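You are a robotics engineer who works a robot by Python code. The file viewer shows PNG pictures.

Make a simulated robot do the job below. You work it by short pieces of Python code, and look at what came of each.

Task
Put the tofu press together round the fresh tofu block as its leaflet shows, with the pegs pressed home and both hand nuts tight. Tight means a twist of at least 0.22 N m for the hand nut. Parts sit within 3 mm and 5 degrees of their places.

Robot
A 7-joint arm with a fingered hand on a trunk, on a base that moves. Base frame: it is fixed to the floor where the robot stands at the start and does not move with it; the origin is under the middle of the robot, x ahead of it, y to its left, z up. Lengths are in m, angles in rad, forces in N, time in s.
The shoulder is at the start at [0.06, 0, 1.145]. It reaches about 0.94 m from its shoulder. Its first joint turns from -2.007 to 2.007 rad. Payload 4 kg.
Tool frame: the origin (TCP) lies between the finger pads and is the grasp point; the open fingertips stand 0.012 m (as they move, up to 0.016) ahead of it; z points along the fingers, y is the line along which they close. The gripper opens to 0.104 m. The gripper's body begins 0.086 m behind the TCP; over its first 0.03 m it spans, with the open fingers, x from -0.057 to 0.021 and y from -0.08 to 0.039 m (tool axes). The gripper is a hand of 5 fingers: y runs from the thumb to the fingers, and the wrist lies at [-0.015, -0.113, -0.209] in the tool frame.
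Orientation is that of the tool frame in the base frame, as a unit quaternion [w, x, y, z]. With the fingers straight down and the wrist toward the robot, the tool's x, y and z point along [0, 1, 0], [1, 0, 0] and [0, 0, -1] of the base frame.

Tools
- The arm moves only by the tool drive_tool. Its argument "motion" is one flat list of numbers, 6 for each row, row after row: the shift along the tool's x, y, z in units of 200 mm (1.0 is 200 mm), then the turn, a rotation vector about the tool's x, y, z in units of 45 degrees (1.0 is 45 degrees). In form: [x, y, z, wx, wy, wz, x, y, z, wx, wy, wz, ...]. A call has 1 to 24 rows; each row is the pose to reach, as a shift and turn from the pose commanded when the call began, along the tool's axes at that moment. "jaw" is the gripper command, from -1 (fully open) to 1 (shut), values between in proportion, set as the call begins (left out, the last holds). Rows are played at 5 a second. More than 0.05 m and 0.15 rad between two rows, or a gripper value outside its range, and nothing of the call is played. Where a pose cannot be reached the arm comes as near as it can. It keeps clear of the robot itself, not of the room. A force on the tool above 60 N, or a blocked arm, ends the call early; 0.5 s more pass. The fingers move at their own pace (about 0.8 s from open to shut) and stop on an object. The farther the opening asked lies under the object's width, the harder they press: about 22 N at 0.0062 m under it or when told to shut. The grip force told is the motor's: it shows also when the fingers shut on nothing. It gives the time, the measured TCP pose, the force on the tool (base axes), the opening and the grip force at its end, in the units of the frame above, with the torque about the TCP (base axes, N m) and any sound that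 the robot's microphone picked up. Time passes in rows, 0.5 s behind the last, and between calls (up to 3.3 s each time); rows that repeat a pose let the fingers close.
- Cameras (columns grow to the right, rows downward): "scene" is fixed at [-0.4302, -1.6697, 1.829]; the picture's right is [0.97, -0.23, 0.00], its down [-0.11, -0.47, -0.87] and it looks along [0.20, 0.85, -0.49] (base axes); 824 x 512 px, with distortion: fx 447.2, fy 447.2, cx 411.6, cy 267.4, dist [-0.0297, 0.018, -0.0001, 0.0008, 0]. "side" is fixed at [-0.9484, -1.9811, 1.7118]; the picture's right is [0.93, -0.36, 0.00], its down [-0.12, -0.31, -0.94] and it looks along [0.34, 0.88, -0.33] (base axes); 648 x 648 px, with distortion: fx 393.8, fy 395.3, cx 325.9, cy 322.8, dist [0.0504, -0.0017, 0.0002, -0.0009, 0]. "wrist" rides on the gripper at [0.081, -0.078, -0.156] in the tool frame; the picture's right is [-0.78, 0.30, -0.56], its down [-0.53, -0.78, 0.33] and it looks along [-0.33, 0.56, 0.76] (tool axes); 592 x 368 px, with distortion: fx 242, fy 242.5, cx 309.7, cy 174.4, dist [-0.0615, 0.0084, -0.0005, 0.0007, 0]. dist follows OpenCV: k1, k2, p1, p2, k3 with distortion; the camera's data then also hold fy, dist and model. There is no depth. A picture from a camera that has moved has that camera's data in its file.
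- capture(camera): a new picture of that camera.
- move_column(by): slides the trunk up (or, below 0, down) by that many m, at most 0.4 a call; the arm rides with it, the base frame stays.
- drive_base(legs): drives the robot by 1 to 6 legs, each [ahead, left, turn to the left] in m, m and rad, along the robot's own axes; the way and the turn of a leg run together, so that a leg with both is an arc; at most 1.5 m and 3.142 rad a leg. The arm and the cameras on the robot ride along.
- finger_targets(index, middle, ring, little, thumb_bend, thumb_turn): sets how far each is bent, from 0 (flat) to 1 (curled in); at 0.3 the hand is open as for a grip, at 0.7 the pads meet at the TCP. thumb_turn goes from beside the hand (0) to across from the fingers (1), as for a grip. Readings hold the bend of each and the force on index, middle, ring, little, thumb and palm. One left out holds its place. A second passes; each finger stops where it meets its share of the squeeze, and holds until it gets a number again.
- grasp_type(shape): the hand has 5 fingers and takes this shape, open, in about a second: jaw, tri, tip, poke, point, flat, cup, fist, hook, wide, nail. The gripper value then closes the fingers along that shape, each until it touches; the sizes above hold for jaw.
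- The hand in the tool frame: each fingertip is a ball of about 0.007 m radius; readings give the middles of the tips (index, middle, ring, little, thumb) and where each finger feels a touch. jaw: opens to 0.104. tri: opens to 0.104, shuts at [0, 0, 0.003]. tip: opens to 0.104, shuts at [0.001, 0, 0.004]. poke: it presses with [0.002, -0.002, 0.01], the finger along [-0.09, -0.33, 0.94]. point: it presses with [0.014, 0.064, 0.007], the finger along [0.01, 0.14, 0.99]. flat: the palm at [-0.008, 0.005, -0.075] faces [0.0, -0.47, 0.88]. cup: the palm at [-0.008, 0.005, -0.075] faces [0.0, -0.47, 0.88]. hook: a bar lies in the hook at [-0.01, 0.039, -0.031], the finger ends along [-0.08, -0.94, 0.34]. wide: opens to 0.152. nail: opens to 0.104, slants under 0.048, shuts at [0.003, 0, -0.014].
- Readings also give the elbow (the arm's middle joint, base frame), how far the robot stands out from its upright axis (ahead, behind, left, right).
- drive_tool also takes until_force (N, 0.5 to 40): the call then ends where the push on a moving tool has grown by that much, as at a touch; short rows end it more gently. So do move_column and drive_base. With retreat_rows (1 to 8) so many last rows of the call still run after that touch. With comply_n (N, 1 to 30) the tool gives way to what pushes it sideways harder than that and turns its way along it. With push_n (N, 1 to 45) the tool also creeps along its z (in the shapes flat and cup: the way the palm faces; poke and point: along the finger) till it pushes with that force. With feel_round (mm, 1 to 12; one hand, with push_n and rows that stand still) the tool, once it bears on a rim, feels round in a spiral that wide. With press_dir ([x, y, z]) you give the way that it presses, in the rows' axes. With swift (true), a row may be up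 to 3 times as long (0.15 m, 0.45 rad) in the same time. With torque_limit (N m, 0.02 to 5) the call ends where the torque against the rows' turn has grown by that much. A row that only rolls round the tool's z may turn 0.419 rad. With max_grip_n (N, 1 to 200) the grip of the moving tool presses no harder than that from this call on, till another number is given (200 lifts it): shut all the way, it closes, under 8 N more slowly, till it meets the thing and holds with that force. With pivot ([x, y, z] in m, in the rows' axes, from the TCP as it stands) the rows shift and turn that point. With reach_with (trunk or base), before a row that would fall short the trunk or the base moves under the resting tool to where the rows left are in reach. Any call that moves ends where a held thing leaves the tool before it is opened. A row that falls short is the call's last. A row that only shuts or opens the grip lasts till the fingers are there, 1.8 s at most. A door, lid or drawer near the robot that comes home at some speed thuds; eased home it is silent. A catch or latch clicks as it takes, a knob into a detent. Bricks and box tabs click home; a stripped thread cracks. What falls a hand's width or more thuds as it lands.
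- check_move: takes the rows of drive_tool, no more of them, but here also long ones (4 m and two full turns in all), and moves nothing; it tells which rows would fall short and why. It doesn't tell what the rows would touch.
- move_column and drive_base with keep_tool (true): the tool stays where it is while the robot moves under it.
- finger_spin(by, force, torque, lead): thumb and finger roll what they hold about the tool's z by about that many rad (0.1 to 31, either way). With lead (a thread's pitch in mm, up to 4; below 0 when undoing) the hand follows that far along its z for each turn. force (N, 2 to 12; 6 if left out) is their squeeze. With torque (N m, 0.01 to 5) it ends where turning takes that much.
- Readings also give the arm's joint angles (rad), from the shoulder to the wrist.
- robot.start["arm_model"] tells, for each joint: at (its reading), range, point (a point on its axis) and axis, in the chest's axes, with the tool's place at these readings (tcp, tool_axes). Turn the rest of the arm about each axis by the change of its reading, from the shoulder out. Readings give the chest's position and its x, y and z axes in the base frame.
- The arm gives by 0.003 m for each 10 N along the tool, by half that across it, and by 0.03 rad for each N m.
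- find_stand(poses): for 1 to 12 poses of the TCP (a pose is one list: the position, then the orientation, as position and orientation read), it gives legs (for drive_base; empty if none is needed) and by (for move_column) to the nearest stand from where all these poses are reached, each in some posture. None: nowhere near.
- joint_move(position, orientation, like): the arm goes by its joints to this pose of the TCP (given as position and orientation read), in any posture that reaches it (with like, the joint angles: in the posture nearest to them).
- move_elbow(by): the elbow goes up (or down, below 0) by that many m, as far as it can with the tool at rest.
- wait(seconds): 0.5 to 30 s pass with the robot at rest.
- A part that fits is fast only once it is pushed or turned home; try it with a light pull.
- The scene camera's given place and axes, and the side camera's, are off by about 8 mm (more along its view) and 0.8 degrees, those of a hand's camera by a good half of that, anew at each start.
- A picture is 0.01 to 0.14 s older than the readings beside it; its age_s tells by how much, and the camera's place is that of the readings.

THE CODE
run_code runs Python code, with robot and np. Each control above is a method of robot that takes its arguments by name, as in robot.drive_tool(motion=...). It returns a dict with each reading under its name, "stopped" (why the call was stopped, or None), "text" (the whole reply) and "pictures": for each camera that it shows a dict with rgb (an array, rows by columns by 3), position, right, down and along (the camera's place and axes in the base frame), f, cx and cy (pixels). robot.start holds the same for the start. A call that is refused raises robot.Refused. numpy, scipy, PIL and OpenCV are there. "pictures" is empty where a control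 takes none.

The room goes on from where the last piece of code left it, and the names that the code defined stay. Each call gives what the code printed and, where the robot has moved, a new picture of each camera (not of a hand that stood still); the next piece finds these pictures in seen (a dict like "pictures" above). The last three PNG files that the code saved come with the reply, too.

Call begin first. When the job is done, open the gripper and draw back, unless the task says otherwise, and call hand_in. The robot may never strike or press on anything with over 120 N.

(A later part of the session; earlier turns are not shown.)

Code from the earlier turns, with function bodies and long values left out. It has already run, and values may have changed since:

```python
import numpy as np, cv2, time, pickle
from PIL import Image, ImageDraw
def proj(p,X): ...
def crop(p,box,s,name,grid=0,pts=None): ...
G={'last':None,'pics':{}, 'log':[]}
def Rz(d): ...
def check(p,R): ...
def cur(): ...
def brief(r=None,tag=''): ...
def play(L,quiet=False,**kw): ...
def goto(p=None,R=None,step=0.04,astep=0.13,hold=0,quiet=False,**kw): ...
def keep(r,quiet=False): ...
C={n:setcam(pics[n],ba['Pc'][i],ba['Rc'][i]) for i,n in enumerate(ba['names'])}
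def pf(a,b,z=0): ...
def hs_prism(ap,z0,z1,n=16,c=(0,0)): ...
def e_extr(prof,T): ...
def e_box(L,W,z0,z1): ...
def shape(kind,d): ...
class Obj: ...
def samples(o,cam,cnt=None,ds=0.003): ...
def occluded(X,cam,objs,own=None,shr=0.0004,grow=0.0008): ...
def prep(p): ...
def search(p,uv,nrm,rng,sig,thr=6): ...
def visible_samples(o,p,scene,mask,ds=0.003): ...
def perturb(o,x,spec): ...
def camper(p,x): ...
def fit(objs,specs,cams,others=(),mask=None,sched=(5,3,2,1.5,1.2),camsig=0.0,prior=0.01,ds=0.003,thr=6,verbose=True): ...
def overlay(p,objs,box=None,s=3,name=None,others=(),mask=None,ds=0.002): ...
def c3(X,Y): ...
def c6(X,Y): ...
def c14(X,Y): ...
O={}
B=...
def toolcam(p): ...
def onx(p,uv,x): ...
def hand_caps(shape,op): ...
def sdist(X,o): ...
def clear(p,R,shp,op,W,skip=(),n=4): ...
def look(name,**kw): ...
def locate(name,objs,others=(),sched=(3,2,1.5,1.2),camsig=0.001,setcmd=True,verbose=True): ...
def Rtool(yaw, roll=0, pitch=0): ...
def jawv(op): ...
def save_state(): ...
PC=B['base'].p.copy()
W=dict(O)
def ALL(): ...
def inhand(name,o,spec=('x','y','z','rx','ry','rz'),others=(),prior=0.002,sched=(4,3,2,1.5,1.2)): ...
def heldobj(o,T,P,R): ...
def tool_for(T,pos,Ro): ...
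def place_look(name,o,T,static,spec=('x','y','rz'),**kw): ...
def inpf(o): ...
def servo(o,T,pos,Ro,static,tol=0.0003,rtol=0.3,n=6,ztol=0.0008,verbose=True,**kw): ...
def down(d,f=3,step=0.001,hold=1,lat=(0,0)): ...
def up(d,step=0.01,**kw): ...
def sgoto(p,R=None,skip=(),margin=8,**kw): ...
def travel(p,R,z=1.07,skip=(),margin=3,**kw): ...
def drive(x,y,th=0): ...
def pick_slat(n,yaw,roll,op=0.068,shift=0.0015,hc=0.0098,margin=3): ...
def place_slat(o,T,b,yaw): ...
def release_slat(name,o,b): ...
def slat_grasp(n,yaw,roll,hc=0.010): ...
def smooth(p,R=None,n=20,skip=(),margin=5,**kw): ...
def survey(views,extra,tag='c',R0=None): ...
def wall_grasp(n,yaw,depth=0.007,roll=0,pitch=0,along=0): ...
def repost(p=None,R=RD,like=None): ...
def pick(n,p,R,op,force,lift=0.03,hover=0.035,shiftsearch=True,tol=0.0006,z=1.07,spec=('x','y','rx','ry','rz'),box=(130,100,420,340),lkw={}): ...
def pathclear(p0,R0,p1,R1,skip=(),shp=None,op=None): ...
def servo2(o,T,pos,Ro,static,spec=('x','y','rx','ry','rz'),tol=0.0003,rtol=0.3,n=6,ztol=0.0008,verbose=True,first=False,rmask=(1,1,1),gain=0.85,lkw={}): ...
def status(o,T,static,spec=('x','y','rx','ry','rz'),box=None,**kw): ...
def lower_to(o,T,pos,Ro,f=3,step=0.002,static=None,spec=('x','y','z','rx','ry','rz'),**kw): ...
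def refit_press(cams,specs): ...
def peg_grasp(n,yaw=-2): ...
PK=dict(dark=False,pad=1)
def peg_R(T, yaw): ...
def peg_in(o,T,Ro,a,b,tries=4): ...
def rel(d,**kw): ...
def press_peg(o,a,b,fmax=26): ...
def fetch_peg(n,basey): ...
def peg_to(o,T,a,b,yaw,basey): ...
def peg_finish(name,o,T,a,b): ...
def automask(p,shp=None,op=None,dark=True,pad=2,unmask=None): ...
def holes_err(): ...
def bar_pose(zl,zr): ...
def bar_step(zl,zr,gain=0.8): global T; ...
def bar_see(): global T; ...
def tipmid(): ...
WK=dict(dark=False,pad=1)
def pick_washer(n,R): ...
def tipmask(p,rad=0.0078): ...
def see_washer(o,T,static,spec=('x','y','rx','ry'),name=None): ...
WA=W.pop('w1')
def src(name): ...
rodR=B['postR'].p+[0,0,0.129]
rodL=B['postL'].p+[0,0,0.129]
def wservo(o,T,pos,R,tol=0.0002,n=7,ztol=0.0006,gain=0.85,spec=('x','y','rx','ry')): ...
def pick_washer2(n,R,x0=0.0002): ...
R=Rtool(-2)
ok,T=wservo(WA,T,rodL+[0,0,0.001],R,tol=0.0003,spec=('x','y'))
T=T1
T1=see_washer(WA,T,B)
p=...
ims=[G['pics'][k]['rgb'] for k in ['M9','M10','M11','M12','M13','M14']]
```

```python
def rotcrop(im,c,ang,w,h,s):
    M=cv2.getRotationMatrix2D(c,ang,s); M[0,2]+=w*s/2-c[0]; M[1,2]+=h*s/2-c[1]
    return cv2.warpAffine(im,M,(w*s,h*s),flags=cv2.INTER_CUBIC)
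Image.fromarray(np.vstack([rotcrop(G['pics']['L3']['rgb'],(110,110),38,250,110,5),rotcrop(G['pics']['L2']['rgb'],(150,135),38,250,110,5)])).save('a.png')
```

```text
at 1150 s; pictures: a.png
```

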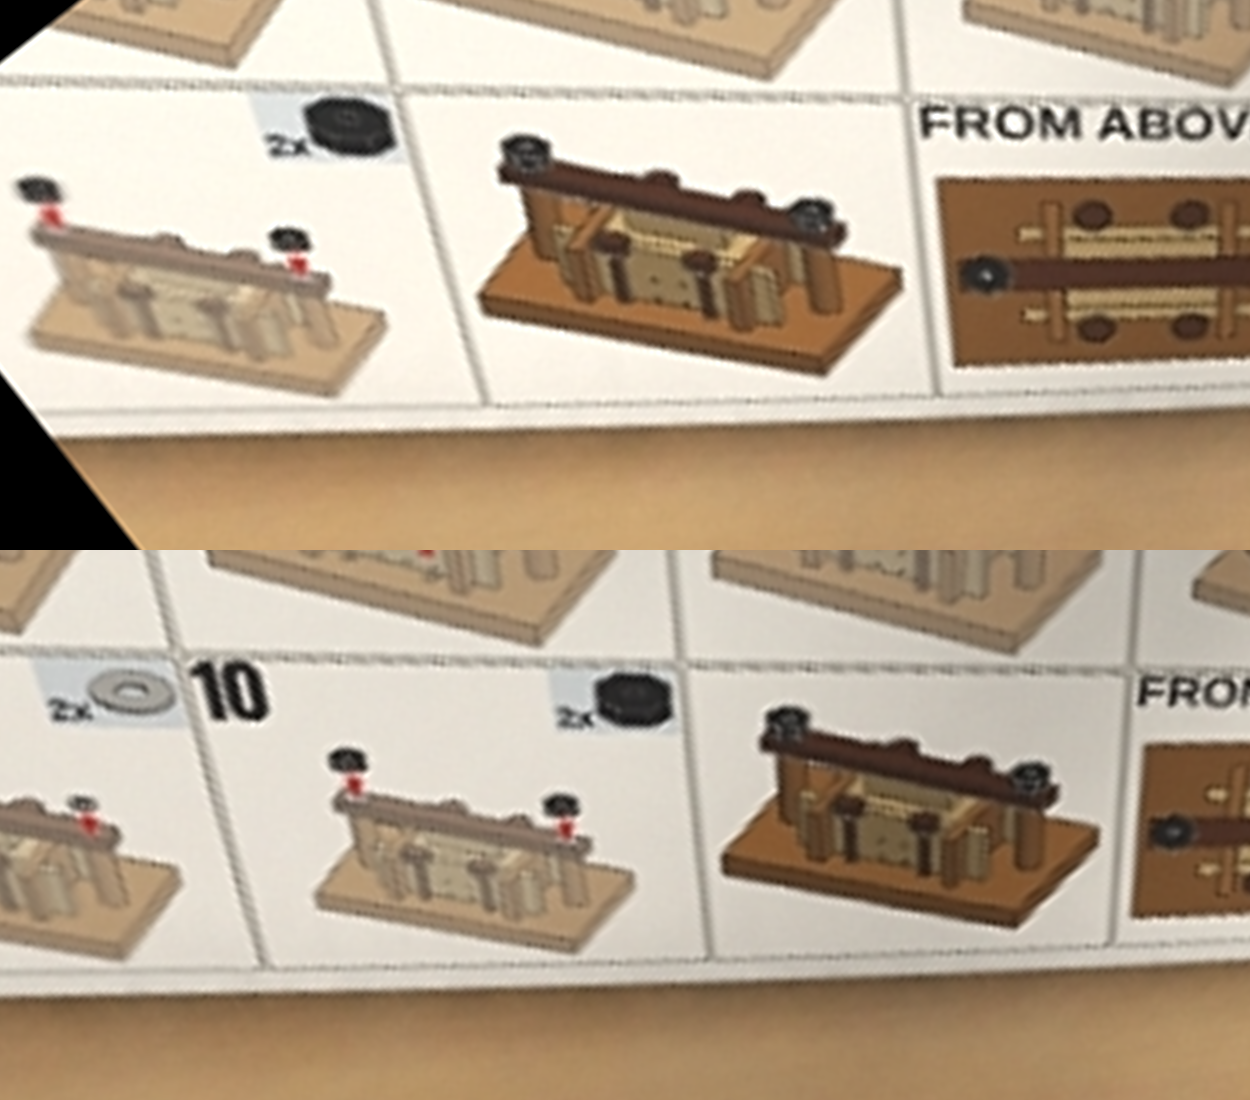

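```python
p0,R0=cur()
sgoto([p0[0],p0[1],1.10],R0,quiet=True,margin=3)
sgoto([0.55,0.0,1.10],R0,quiet=True)
r=keep(robot.grasp_type(shape='tip'))
r=goto(jaw=jawv(0.050),hold=4); print(r['fingertips'])
r=goto(jaw=jawv(0.035),hold=4); print(r['fingertips'])
r=goto(jaw=jawv(0.050),hold=4); 
print(r['text'])
for n in('n1','n2'):
    o=W[n]
    for k in(-2,-1,0,1):
        yaw=o.yaw+45*k; R=Rtool(yaw); p=o.p+[0,0,0.0166]
        print(n,round(yaw,1),clear(p,R,'tip',0.05,ALL(),skip=(n,),n=3))
```

```text
t 1153.5 p [0.547, -0.0034, 1.1007] F [0.2, 0.2, 0.2] T [0.02, 0.01, -0.06] op 0.0974 gf 0.1 ff [0.0, 0.1, 0.1, 0.0, 0.1, 0.0] | 
 t 1155.7 p [0.547, -0.0034, 1.1007] F [-0.2, -0.7, 0.2] T [0.0, 0.03, 0.05] op 0.0498 gf 0.1 ff [0.0, 0.1, 0.0, 0.1, 0.0, 0.0] | mean force: [-0.02, 0.06, 0.07]
[[0.0002, 0.0319, 0.005], [-0.0095, -0.0042, -0.047], [-0.0257, -0.0073, -0.0546], [-0.0359, -0.0089, -0.0621], [0.0, -0.0336, 0.0028]]
 t 1157.5 p [0.547, -0.0033, 1.1007] F [-0.4, 1.2, -0.8] T [0.01, -0.03, -0.02] op 0.0374 gf 0.0 ff [0.0, 0.0, 0.0, 0.0, 0.1, 0.0] | mean force: [0.09, -0.22, -0.04]
[[0.0008, 0.025, 0.0033], [-0.0095, -0.0042, -0.047], [-0.0257, -0.0073, -0.0546], [-0.0359, -0.0089, -0.0621], [-0.0001, -0.0267, 0.0022]]
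 t 1159.1 p [0.547, -0.0033, 1.1007] F [-0.1, 0.9, 0.6] T [-0.01, -0.03, 0.0] op 0.0492 gf 0.1 ff [0.1, 0.0, 0.0, 0.1, 0.1, 0.0] | mean force: [-0.07, -0.01, -0.32]
t: 1159.1
position: [0.547, -0.0033, 1.1007]
orientation: [-0.005, 0.72, 0.694, -0.001]
ft_force: [-0.1, 0.9, 0.6]
mean force: [-0.07, -0.01, -0.32]
ft_torque: [-0.01, -0.03, 0.0]
opening: 0.0492
gripper_force: 0.1
shape: tip
bend: [0.51, 0.93, 0.95, 0.96, 0.51, 1.0]
finger forces: [0.1, 0.0, 0.0, 0.1, 0.1, 0.0]
fingertips: [[0.0001, 0.0321, 0.0043], [-0.0095, -0.0042, -0.047], [-0.0257, -0.0073, -0.0546], [-0.0359, -0.0089, -0.0621], [0.0001, -0.0326, 0.0031]]
joint angles: [-0.524, 0.066, -0.536, 2.063, 0.026, 0.38, 0.028]
elbow: [0.1348, -0.0091, 1.4929]
joints allow a turn about the tool's z of: [0.0, 0.0]
trunk travel left (down, up): [-0.725, 0.265]
robot x, y, heading: [0.0568, -0.0223, 0.015]
stands out: [0.547, 0.276, 0.276, 0.276]
chest position: [0.0568, -0.0208, 1.1438]
chest axes: [[0.9999, 0.0113, -0.0008], [-0.0113, 0.9999, -0.0007], [0.0008, 0.0007, 1.0]]
n1 -66.2 [(5.1, 'mat', [0, 32, 4]), (21.0, 'stand', [1, 39, -10]), (68.9, 'n2', [6, 46, -33])]
n1 -21.2 [(3.3, 'stand', [1, 39, -10]), (5.1, 'mat', [0, 32, 4]), (64.0, 'n2', [-43, 32, -42])]
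n1 23.8 [(5.1, 'mat', [0, 32, 4]), (5.3, 'stand', [1, 39, -10]), (75.5, 'n2', [-43, 4, -41])]
n1 68.8 [(5.1, 'mat', [0, 32, 4]), (22.8, 'stand', [-27, 32, -33]), (67.9, 'n2', [0, -40, -8])]
n2 -88.1 [(5.4, 'mat', [0, 32, 4]), (29.2, 'stand', [0, -40, -8]), (58.7, 'n1', [0, -40, -8])]
n2 -43.1 [(4.4, 'stand', [0, 36, -3]), (5.1, 'mat', [0, 32, 4]), (78.4, 'n1', [0, -40, -8])]
n2 1.9 [(-6.7, 'stand', [0, 36, -3]), (5.1, 'mat', [0, 32, 4]), (108.1, 'n1', [0, -33, 3])]
n2 46.9 [(4.5, 'stand', [1, 39, -10]), (5.1, 'mat', [0, 32, 4]), (76.6, 'n1', [6, 46, -33])]
at 1159 s; pictures: scene, wrist, side
```

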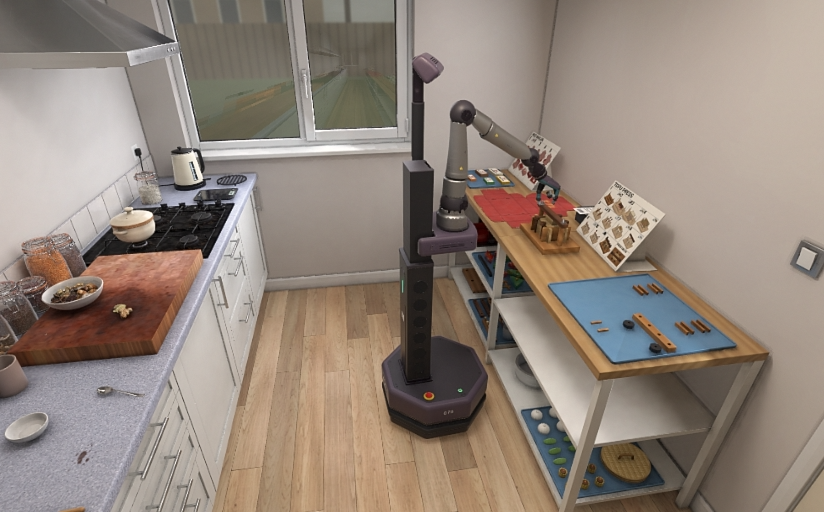

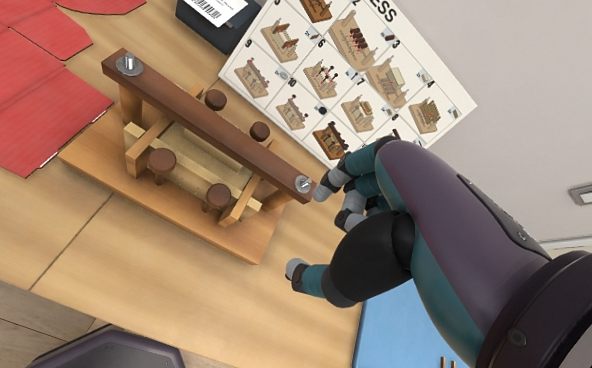

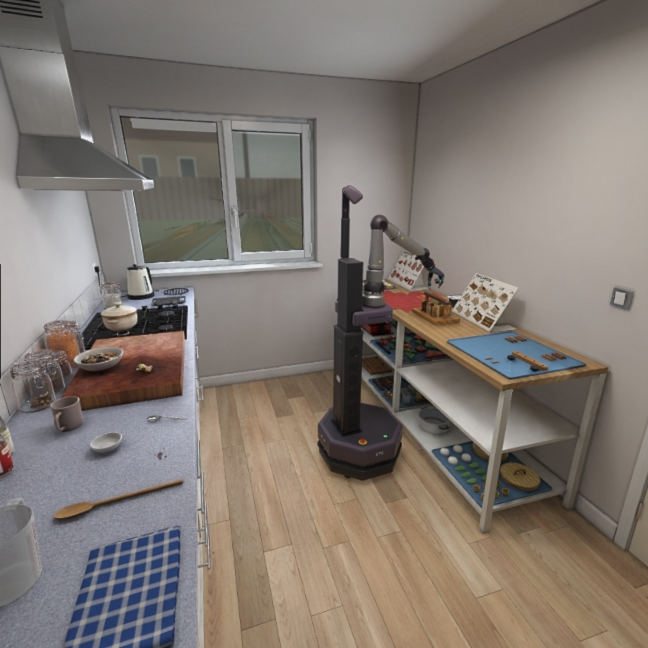

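```python
drive(0.062,-0.40)
R=Rtool(-60,0,-28)
print(R@np.array([0.081,-0.078,-0.156]), R@np.array([-0.33,0.56,0.76]))
for pos,R in [([0.53,-0.56,0.94],Rtool(-50,0,-25)),([0.53,-0.56,0.93],Rtool(-50,20,-30)),([0.53,-0.56,0.93],Rtool(-50,-20,-30))]:
    cam=np.array(pos)+R@np.array([0.081,-0.078,-0.156]); print(cam,R@np.array([-0.33,0.56,0.76]),clear(np.array(pos),R,'tip',0.05,ALL(),n=2),check(pos,R)[:60])
```

```text
base [0.0569, -0.3977, -0.001] None
[-0.0009  0.1636  0.1011] [ 0.1398 -0.9022 -0.4081]
[ 0.5042 -0.4033  1.0484] [ 0.2799 -0.847  -0.4521] [(48.3, 'mat', [0, -33, 3]), (61.3, 'n1', [0, 32, 4])] every row is in reach
fingertips at the last pose, as now be
[ 0.5199 -0.3784  0.9926] [ 0.2194 -0.9451 -0.2425] [(37.1, 'mat', [0, -33, 3]), (54.8, 'n1', [0, 32, 4])] every row is in reach
fingertips at the last pose, as now be
[ 0.4696 -0.4207  1.048 ] [ 0.4175 -0.7788 -0.4682] [(37.1, 'mat', [0, -33, 3]), (55.2, 'n1', [0, 32, 4])] every row is in reach
fingertips at the last pose, as now be
at 1162 s; pictures: scene, wrist, side
```

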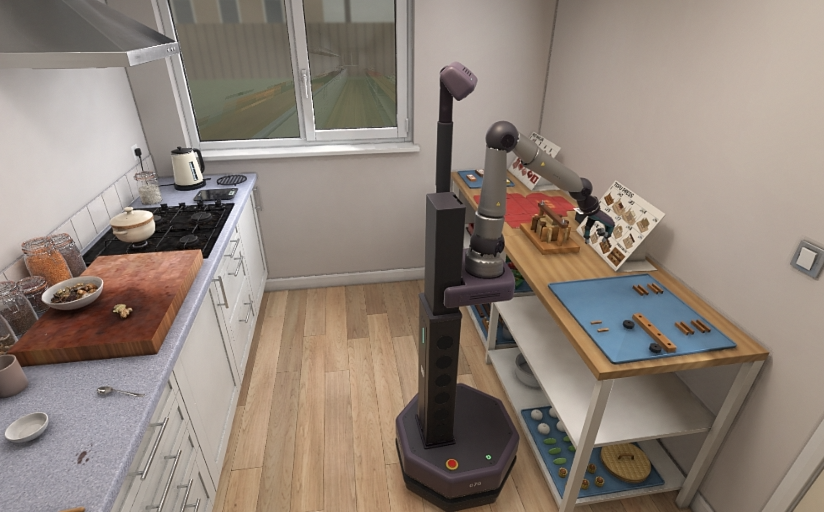

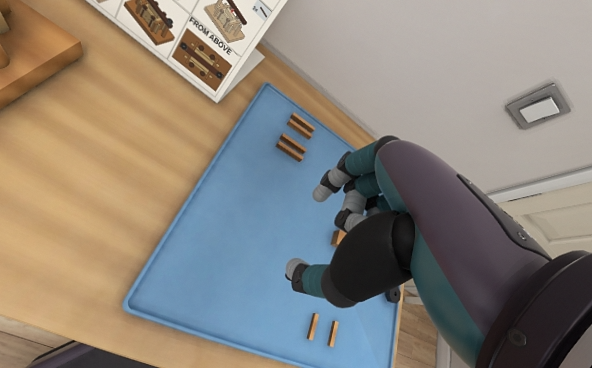

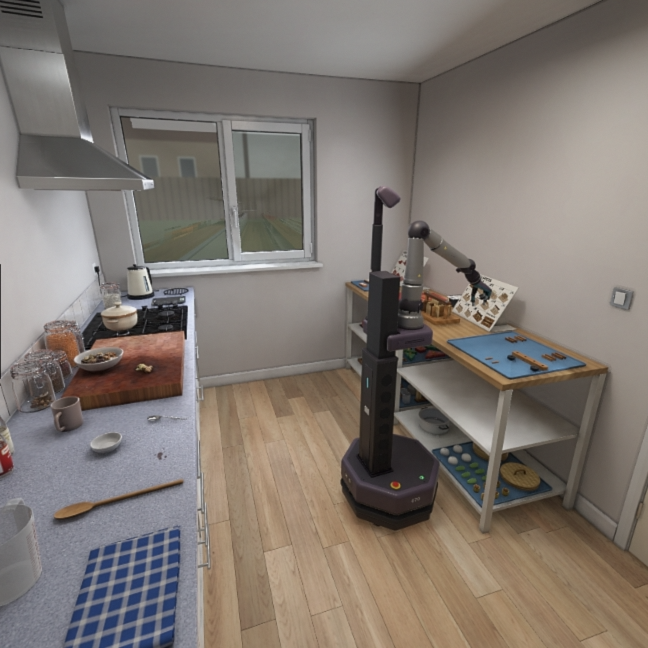

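```python
R=Rtool(-50,20,-30)
sgoto([0.53,-0.56,1.05],R,quiet=True)
sgoto([0.53,-0.56,0.93],R,quiet=True,step=0.02,hold=2)
q=look('ns',**WK); q=locate('ns',{'stand':O['stand']},others=[O['n1'],O['n2']])
uv=proj(q,O['n1'].p+[0,0,0.01])[0].astype(int); print(uv)
box=(uv[0]-35,uv[1]-30,uv[0]+35,uv[1]+30)
I=overlay(q,list(O.values()),box,10,'a.png')
g=dict(q); g['rgb']=np.clip(255*(q['rgb']/255.)**0.5,0,255).astype(np.uint8); crop(g,box,10,'b.png',grid=10)
```

```text
ns loc [ 529.5 -559.1  929.5] vs reading [0.6 0.1 0.4] n 227 med 0.06 true-cmd [-0.5  0.9 -0.5] [-1.6 -0.5  0.8]
[265 192]
at 1167 s; pictures: scene, wrist, side, a.png, b.png
```

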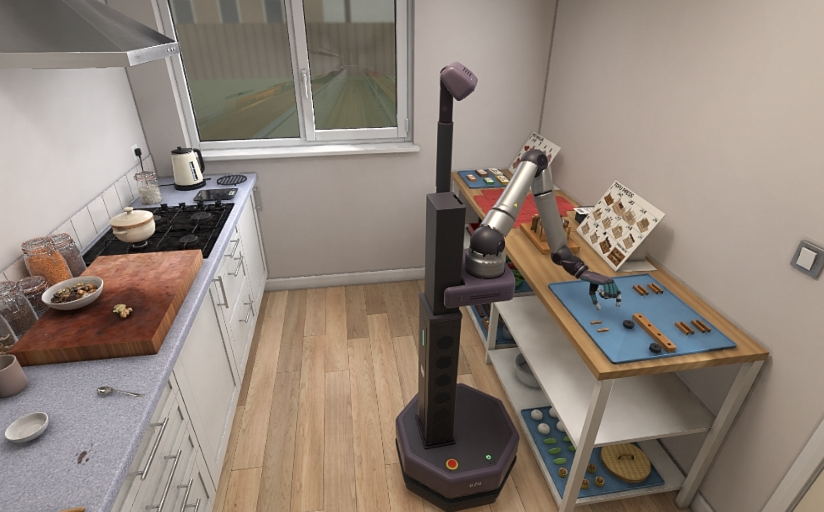

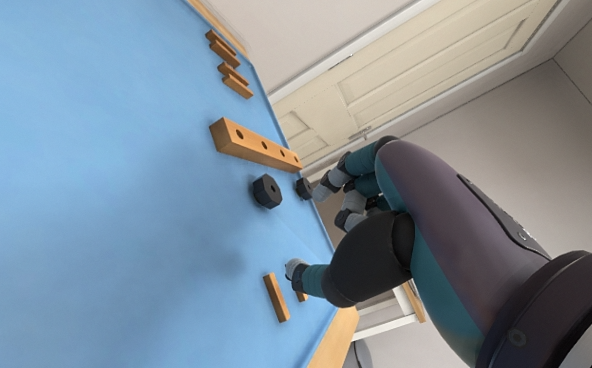

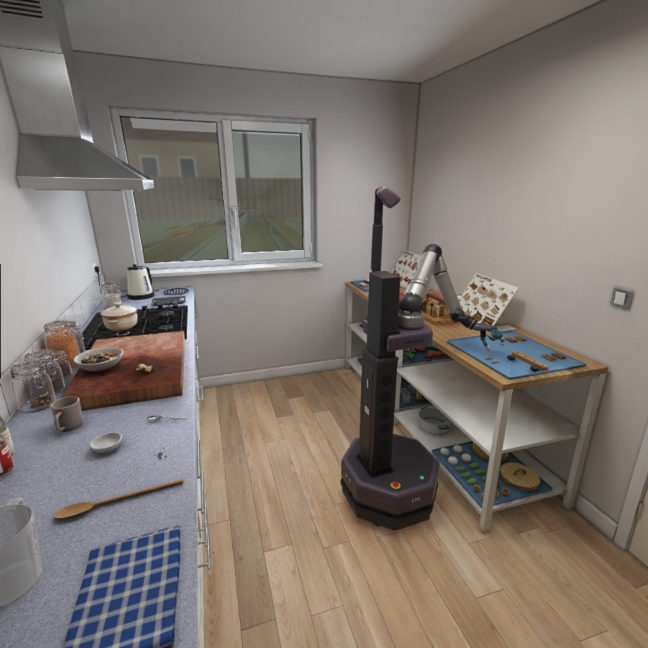

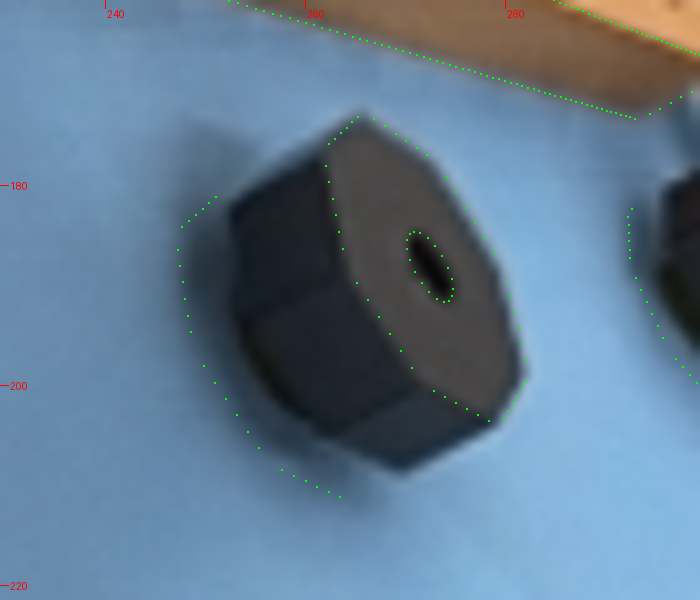

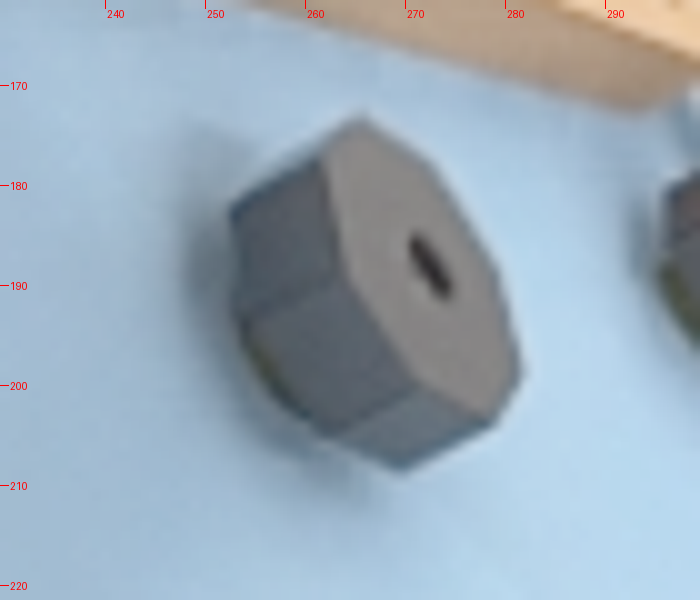

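```python
R=Rtool(-66)
sgoto([0.54,-0.58,0.99],R,quiet=True)
sgoto(O['n1'].p+[0,0,0.06],R,quiet=True,hold=2,step=0.02)
q=look('n1h',**WK); q=locate('n1h',{'stand':O['stand']},others=[O['n1'],O['n2']])
n1=Obj('nut',[0.0351,0.013,0.0084],O['n1'].p+[0,0,0.0067],yaw=O['n1'].yaw)
n2=Obj('nut',[0.0351,0.013,0.0084],O['n2'].p+[0,0,0.0067],yaw=O['n2'].yaw)
cams={k:C[k] for k in('ns','w2a','wb','wd','n1h')}
objs={'n1':n1,'n2':n2,'stand':O['stand'].copy()}
f=fit(objs,{'n1':['x','y','z','rz',0,1,2],'n2':['x','y','rz']},cams,sched=(3,2,1.5,1.2),camsig=0.0005,ds=0.0015,thr=4)
ims=[]
for k in('ns','wb','n1h'):
    uv=proj(cams[k],n1.p+[0,0,0.005])[0].astype(int); ims.append(np.array(overlay(cams[k],[n1],(uv[0]-45,uv[1]-45,uv[0]+45,uv[1]+45),5)))
Image.fromarray(np.hstack(ims)).save('a.png')
```

```text
n1h loc [ 584.  -617.4  926.7] vs reading [-0.1 -0.1  0.1] n 228 med 0.11 true-cmd [-0.5 -0.6 -0.3] [ 3.   3.4 -1.5]
n1 nut d=[35.2 12.3  8.9] p=[ 584.5 -616.8  874.1] yaw=24.43 tilt=0.00 n 603 med 0.15 sd [0.08 0.14 0.38 1.2  0.14 0.37]
n2 nut d=[35.1 13.   8.4] p=[ 590.3 -748.6  873.7] yaw=1.04 tilt=0.00 n 110 med 0.18 sd [0.38 0.77 7.04]
at 1170 s; pictures: scene, wrist, side, a.png
```

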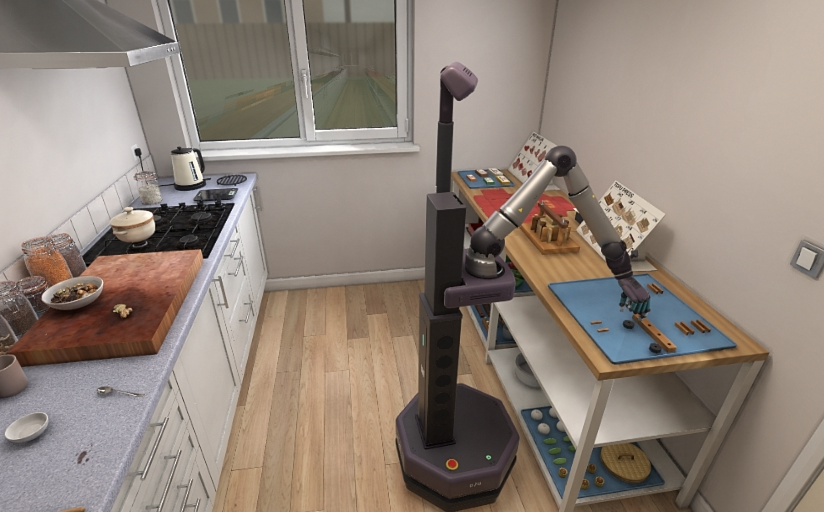

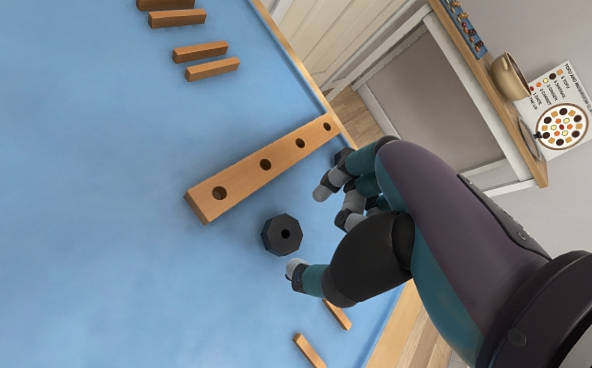

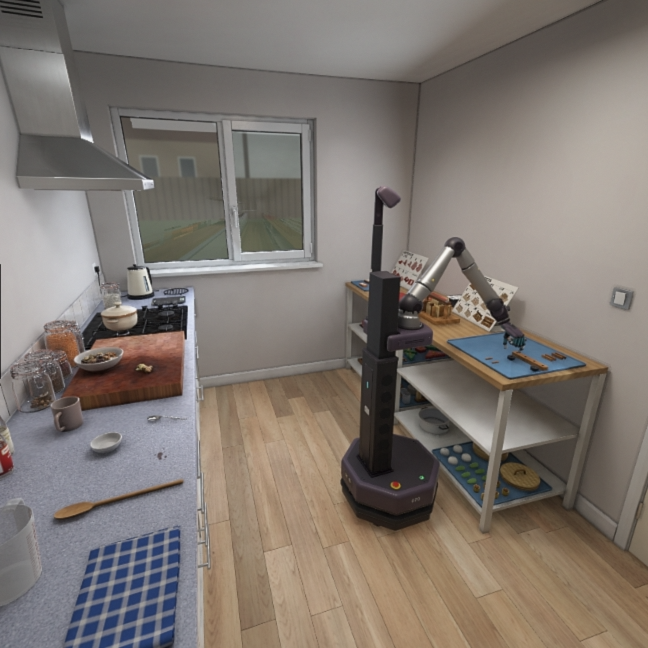

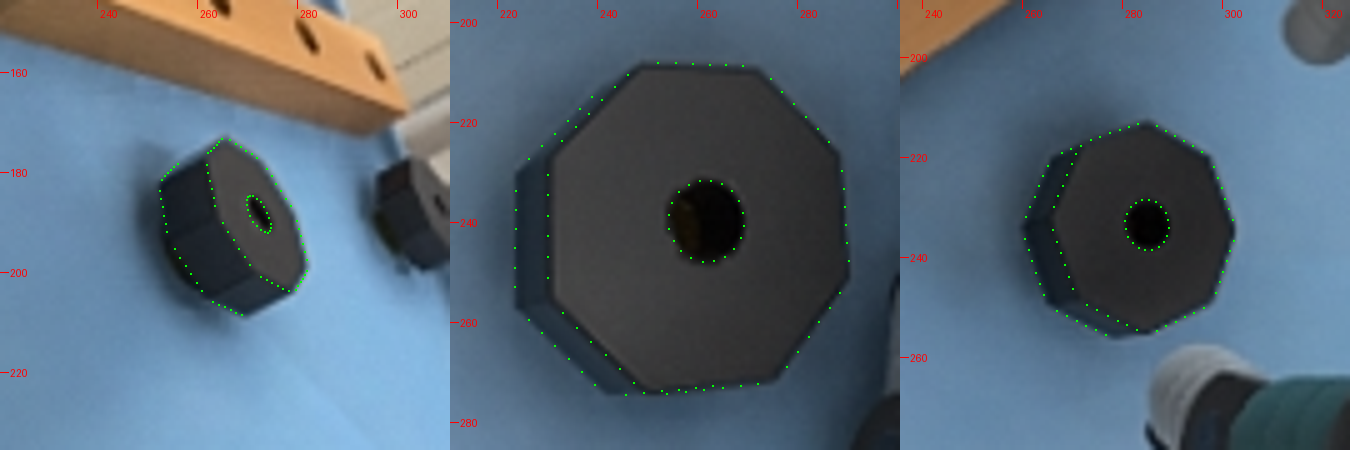

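```python
NUT=Obj('nut',[0.0352,0.0122,0.0088],[0,0,0]); HUB=0.008
W['n1']=O['n1']=Obj('nut',NUT.d,[n1.p[0],n1.p[1],0.8742],yaw=n1.yaw)
W['n2']=O['n2']=Obj('nut',NUT.d,[n2.p[0],n2.p[1],0.8742],yaw=n2.yaw)
o=W['n1']; R=Rtool(o.yaw-90)
p=o.p+[0,0,0.0061]-R@np.array([0.0004,-0.0005,0.003])
N1,T=pick('n1',p,R,0.048,8,lift=0.03,hover=0.03,z=0.93,box=(260,170,380,280),lkw=PK)
G['held']=(N1,T); print(G['last']['fingertips'])
crop(C['n1_b'],(260,170,380,280),7,'b.png',grid=20)
overlay(C['n1_b'],[heldobj(N1,T,C['n1_b']['P'],C['n1_b']['R'])],(260,170,380,280),7,'a.png',mask=C['n1_b']['mask'],ds=0.0015)
```

```text
g loc [ 586.  -617.7  913.4] vs reading [ 0.4 -0.3  1. ] n 274 med 0.12 true-cmd [ 1.7 -0.3  0.1] [ 0.7 -3.8  0.9]
  servo 0 v233 err mm [ 0.56 -0.81 -0.79] deg [ 0.15  0.32 -0.01] F [-0.9, 0.2, -0.3]
  servo 3 v236 err mm [-0.53  0.08  0.54] deg [ 0.02  0.06 -0.05] F [0.1, 0.2, -0.3]
 t 1181.8 p [0.5836, -0.6167, 0.8841] F [-0.5, 0.3, -0.6] T [-0.02, -0.02, 0.0] op 0.0324 gf 7.6 ff [6.4, 0.0, 0.0, 0.0, 6.4, 0.1] | mean force: [0.01, 0.17, 0.01] ; touch: [[0.0005, 0.0181, 0.0037], -, -, -, [-0.0006, -0.0168, 0.0031]]
n1_a loc [ 583.9 -617.4  883.9] vs reading [0.4 0.1 0.1] n 237 med 0.14 true-cmd [ 0.1 -0.   0.1] [-0.   0.1  0.3]
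 t 1184.0 p [0.5832, -0.6176, 0.9134] F [0.3, -0.2, -0.6] T [-0.02, 0.02, -0.01] op 0.0324 gf 8.0 ff [6.5, 0.0, 0.1, 0.1, 6.4, 0.0] | mean force: [0.39, 0.13, 0.08] ; touch: [[-0.0001, 0.0177, 0.0034], -, -, -, [0.0003, -0.0179, 0.0031]]
n1_b loc [ 583.1 -618.1  913.7] vs reading [0.2 0.2 0.3] n 237 med 0.13 true-cmd [-0.8 -0.7 -0.2] [-1.3 -0.3  0.1]
held nut d=[35.2 12.2  8.8] p=[ 583.8 -617.6  904. ] yaw=24.59 tilt=0.09 n 100 med 0.14 sd [0.2  0.21 1.64 1.7  1.72]
T0 [ 0.8123 -0.2734  9.703 ] T [ 0.8091 -0.1878  9.703 ] [ 0.1623 -0.0135 -0.1503]
[[-0.0008, 0.0221, 0.0041], [-0.0087, -0.0026, -0.0576], [-0.0245, -0.004, -0.0659], [-0.0377, -0.0066, -0.0699], [0.0003, -0.0221, 0.0027]]
at 1184 s; pictures: scene, wrist, side, b.png, a.png
```

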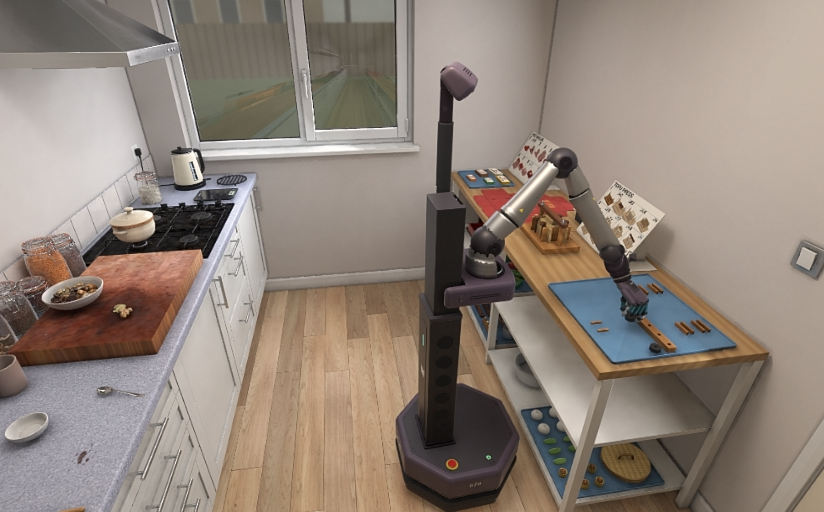

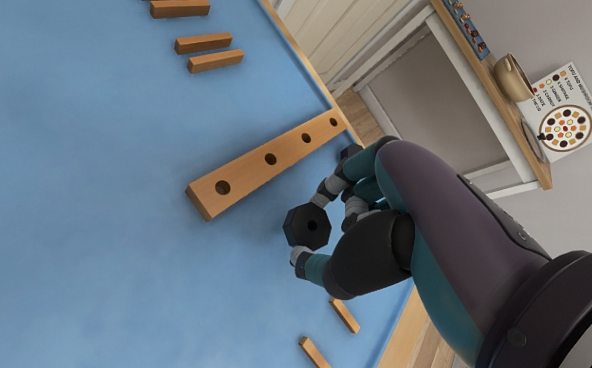

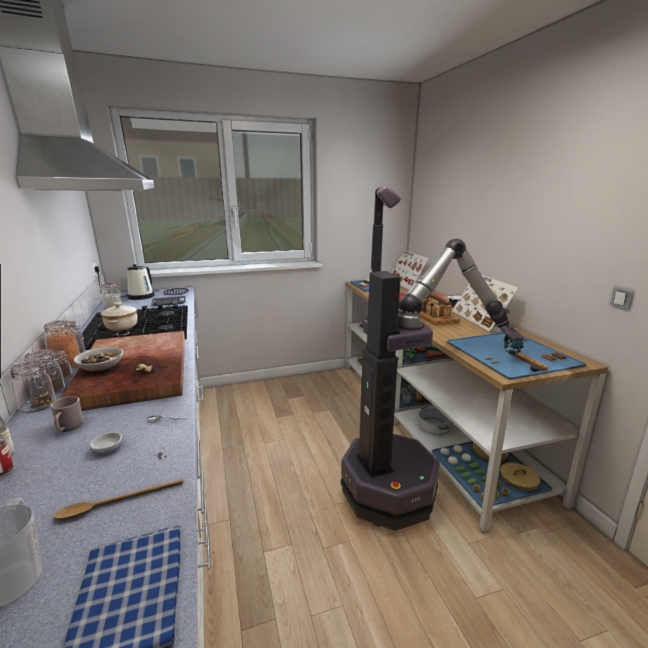

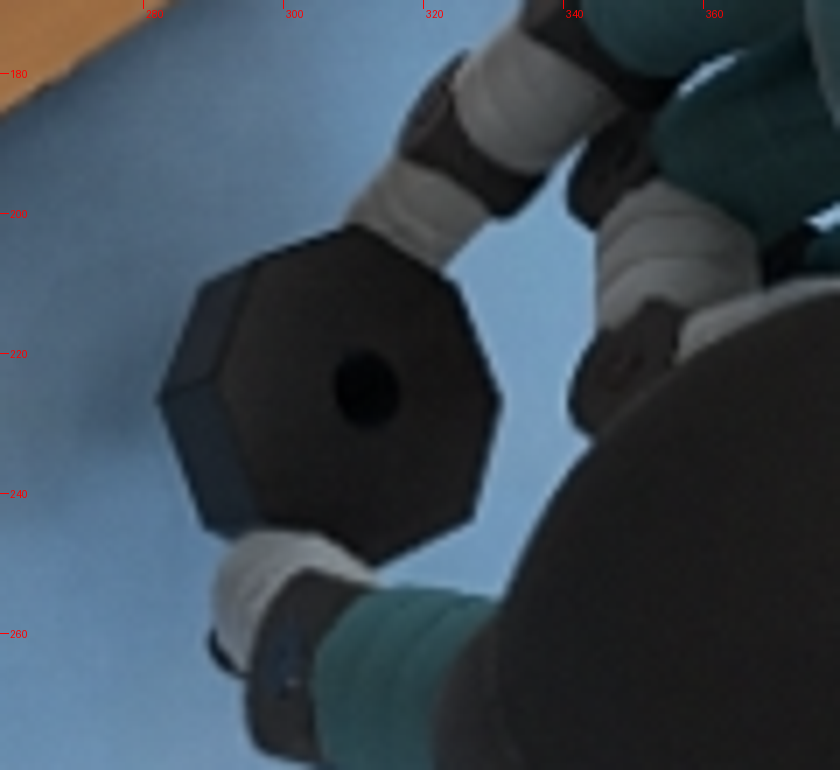

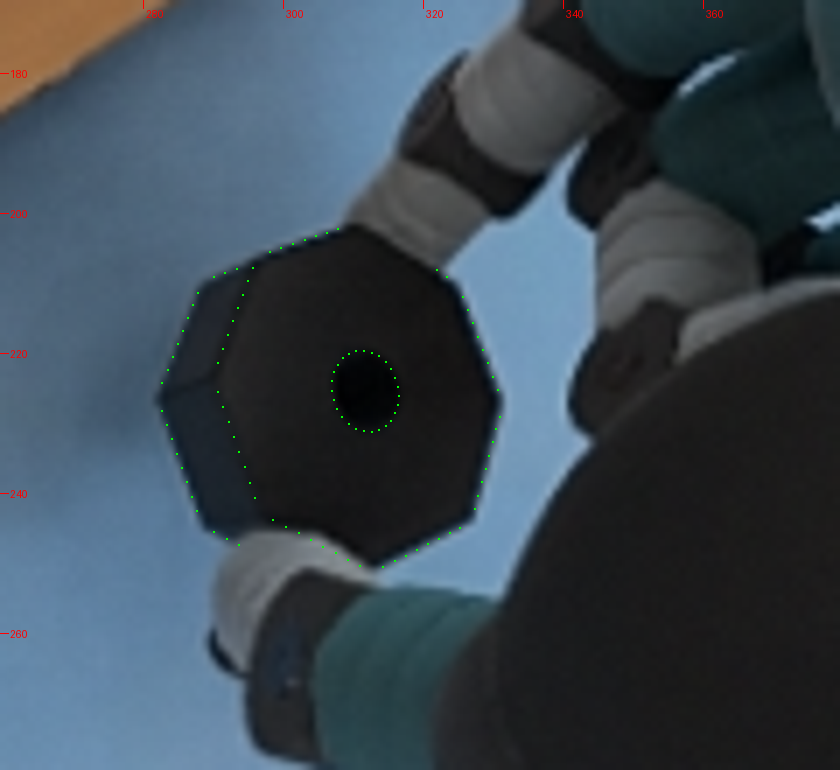

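```python
p0,R0=cur()
r=smooth([p0[0],p0[1],1.10],R0,n=14,margin=2)
r=smooth([0.55,-0.42,1.10],Rtool(0),n=20)
drive(0.062,-0.06); brief()
for yaw in(60,45,30,0,-30,-60,-90):
    print(yaw,check(rodR+[0,0,0.015],Rtool(yaw))[:80].replace('\n',' | '))
R=Rtool(20)
Ro=Rz((R@T[1])[1,0]*0+np.degrees(np.arctan2((R@T[1])[1,0],(R@T[1])[0,0])))
tp,tR=tool_for(T,rodR+[0,0,HUB+0.02],Ro)
r=smooth([tp[0],tp[1],1.10],tR,n=16); r=smooth(tp,tR,n=8); r=goto(hold=2)
T=status(N1,T,B,**PK); print(G['last']['joint angles'])
q=C[G['vn']]; overlay(q,[G['heldnow']]+list(B.values()),(240,170,380,290),7,'a.png',mask=q['mask'],ds=0.0015)
```

```text
base [0.0644, -0.0638, 0.001] None
 t 1193.9 p [0.5558, -0.0811, 1.0999] F [0.1, 0.8, -1.2] T [-0.05, 0.0, -0.01] op 0.0325 gf 7.6 ff [6.4, 0.1, 0.0, 0.0, 6.4, 0.0] | touch: [[-0.0008, 0.0177, 0.0042], -, -, -, [0.0013, -0.0164, 0.0033]]
60 every row is in reach | fingertips at the last pose, as now bent (base frame): [[0
45 every row is in reach | fingertips at the last pose, as now bent (base frame): [[0
30 every row is in reach | fingertips at the last pose, as now bent (base frame): [[0
0 every row is in reach | fingertips at the last pose, as now bent (base frame): [[0
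-30 every row is in reach | fingertips at the last pose, as now bent (base frame): [[0
-60 every row is in reach | fingertips at the last pose, as now bent (base frame): [[0
-90 every row is in reach | fingertips at the last pose, as now bent (base frame): [[0
 t 1200.7 p [0.6338, -0.0292, 1.0584] F [0.1, 0.2, 0.2] T [-0.01, -0.01, 0.03] op 0.0307 gf 7.9 ff [6.7, 0.1, 0.1, 0.0, 6.7, 0.0] | mean force: [-0.05, -0.22, -0.16] ; touch: [[0.0005, 0.0174, 0.0037], -, -, -, [-0.0007, -0.0178, 0.0022]]
  held (array([  -1.53, -118.06,  157.53]), array([  0.14,   0.16, 113.62])) T [ 0.7 -0.7  9.7]
[0.339, 0.38, 0.356, 1.827, 0.29, 0.365, -0.634]
at 1201 s; pictures: scene, wrist, side, a.png
```

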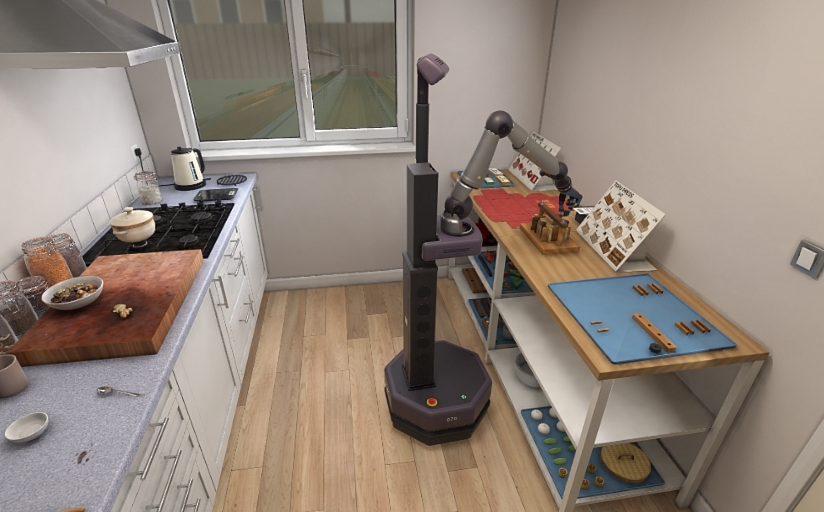

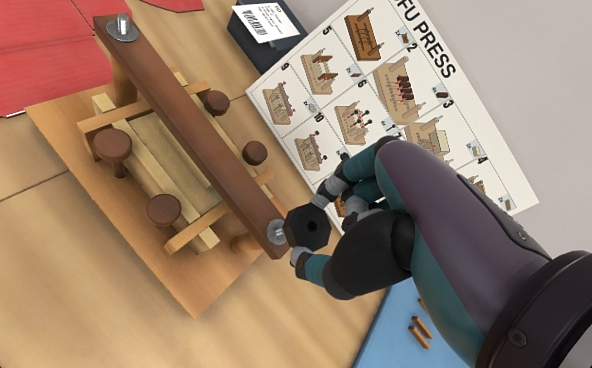

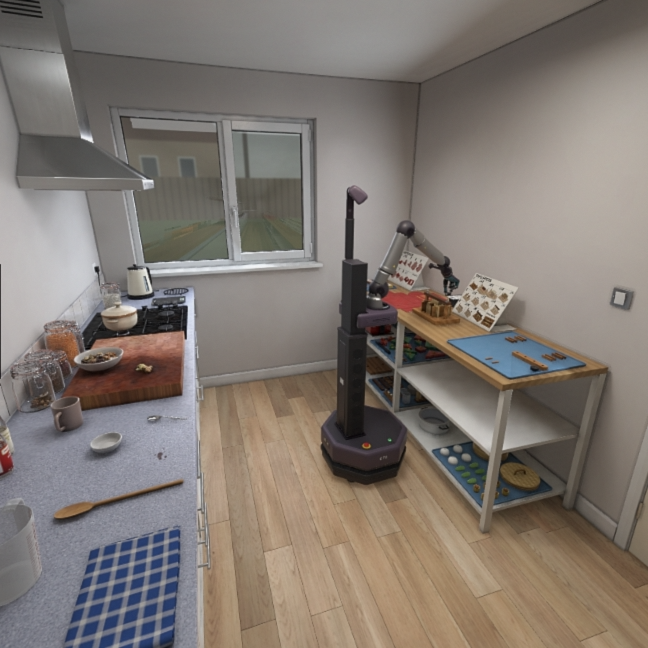

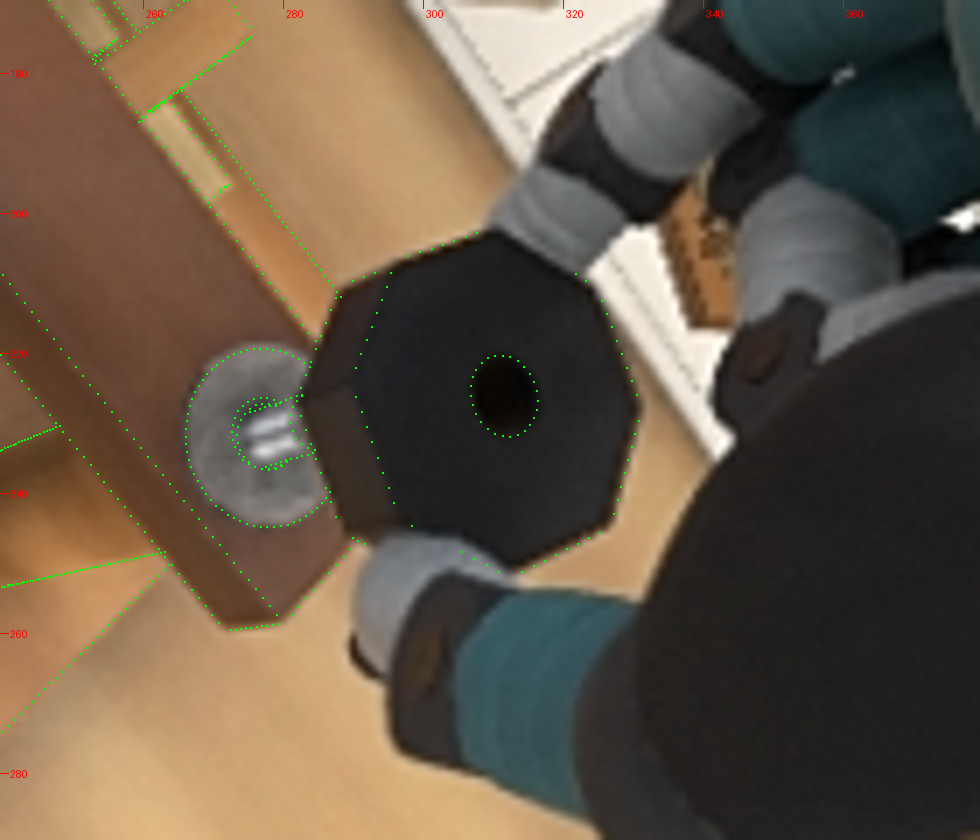

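```python
ok,T=servo2(N1,T,rodR+[0,0,HUB+0.002],Ro,B,first=True,tol=0.00025,rtol=0.5,rmask=(1,1,0),lkw=PK); print(ok)
if ok:
    r=down(0.018,f=3,step=0.0008,hold=2)
    r=keep(robot.wait(seconds=0.6))
    T1=status(N1,T,B,**PK)
q=C[G['vn']]; overlay(q,[G['heldnow']]+list(B.values()),(240,170,380,290),7,'a.png',mask=q['mask'],ds=0.0015)
```

```text
servo 0 v238 err mm [0.07 0.16 0.05] deg [0.38 0.15 0.  ] F [0.2, -0.1, -0.6] T [ 0.7 -0.7  9.7]
True
 t 1206.2 p [0.6359, -0.0264, 1.0293] F [-0.9, 0.9, 0.4] T [0.0, -0.04, 0.0] op 0.0305 gf 8.2 ff [7.1, 0.0, 0.0, 0.0, 6.9, 0.1] | touch: [[-0.0001, 0.0161, 0.0038], -, -, -, [-0.0003, -0.0185, 0.0028]] ; stopped in row 18: the force on the tool changed by as much as was asked; the commanded pose now lies on the row's line, as far along as the tool got
 t 1206.8 p [0.6358, -0.0264, 1.0294] F [-0.1, 1.6, 0.5] T [0.02, 0.0, 0.01] op 0.0305 gf 8.0 ff [7.1, 0.0, 0.0, 0.0, 6.8, 0.1] | mean force: [0.03, 0.84, 0.52] ; touch: [[-0.0002, 0.0168, 0.0049], -, -, -, [0.0006, -0.0176, 0.0031]]
  held (array([  -0.28, -114.85,  127.65]), array([  0.03,  -0.4 , 114.21])) T [ 0.9 -1.2  9.7]
at 1207 s; pictures: scene, wrist, side, a.png
```

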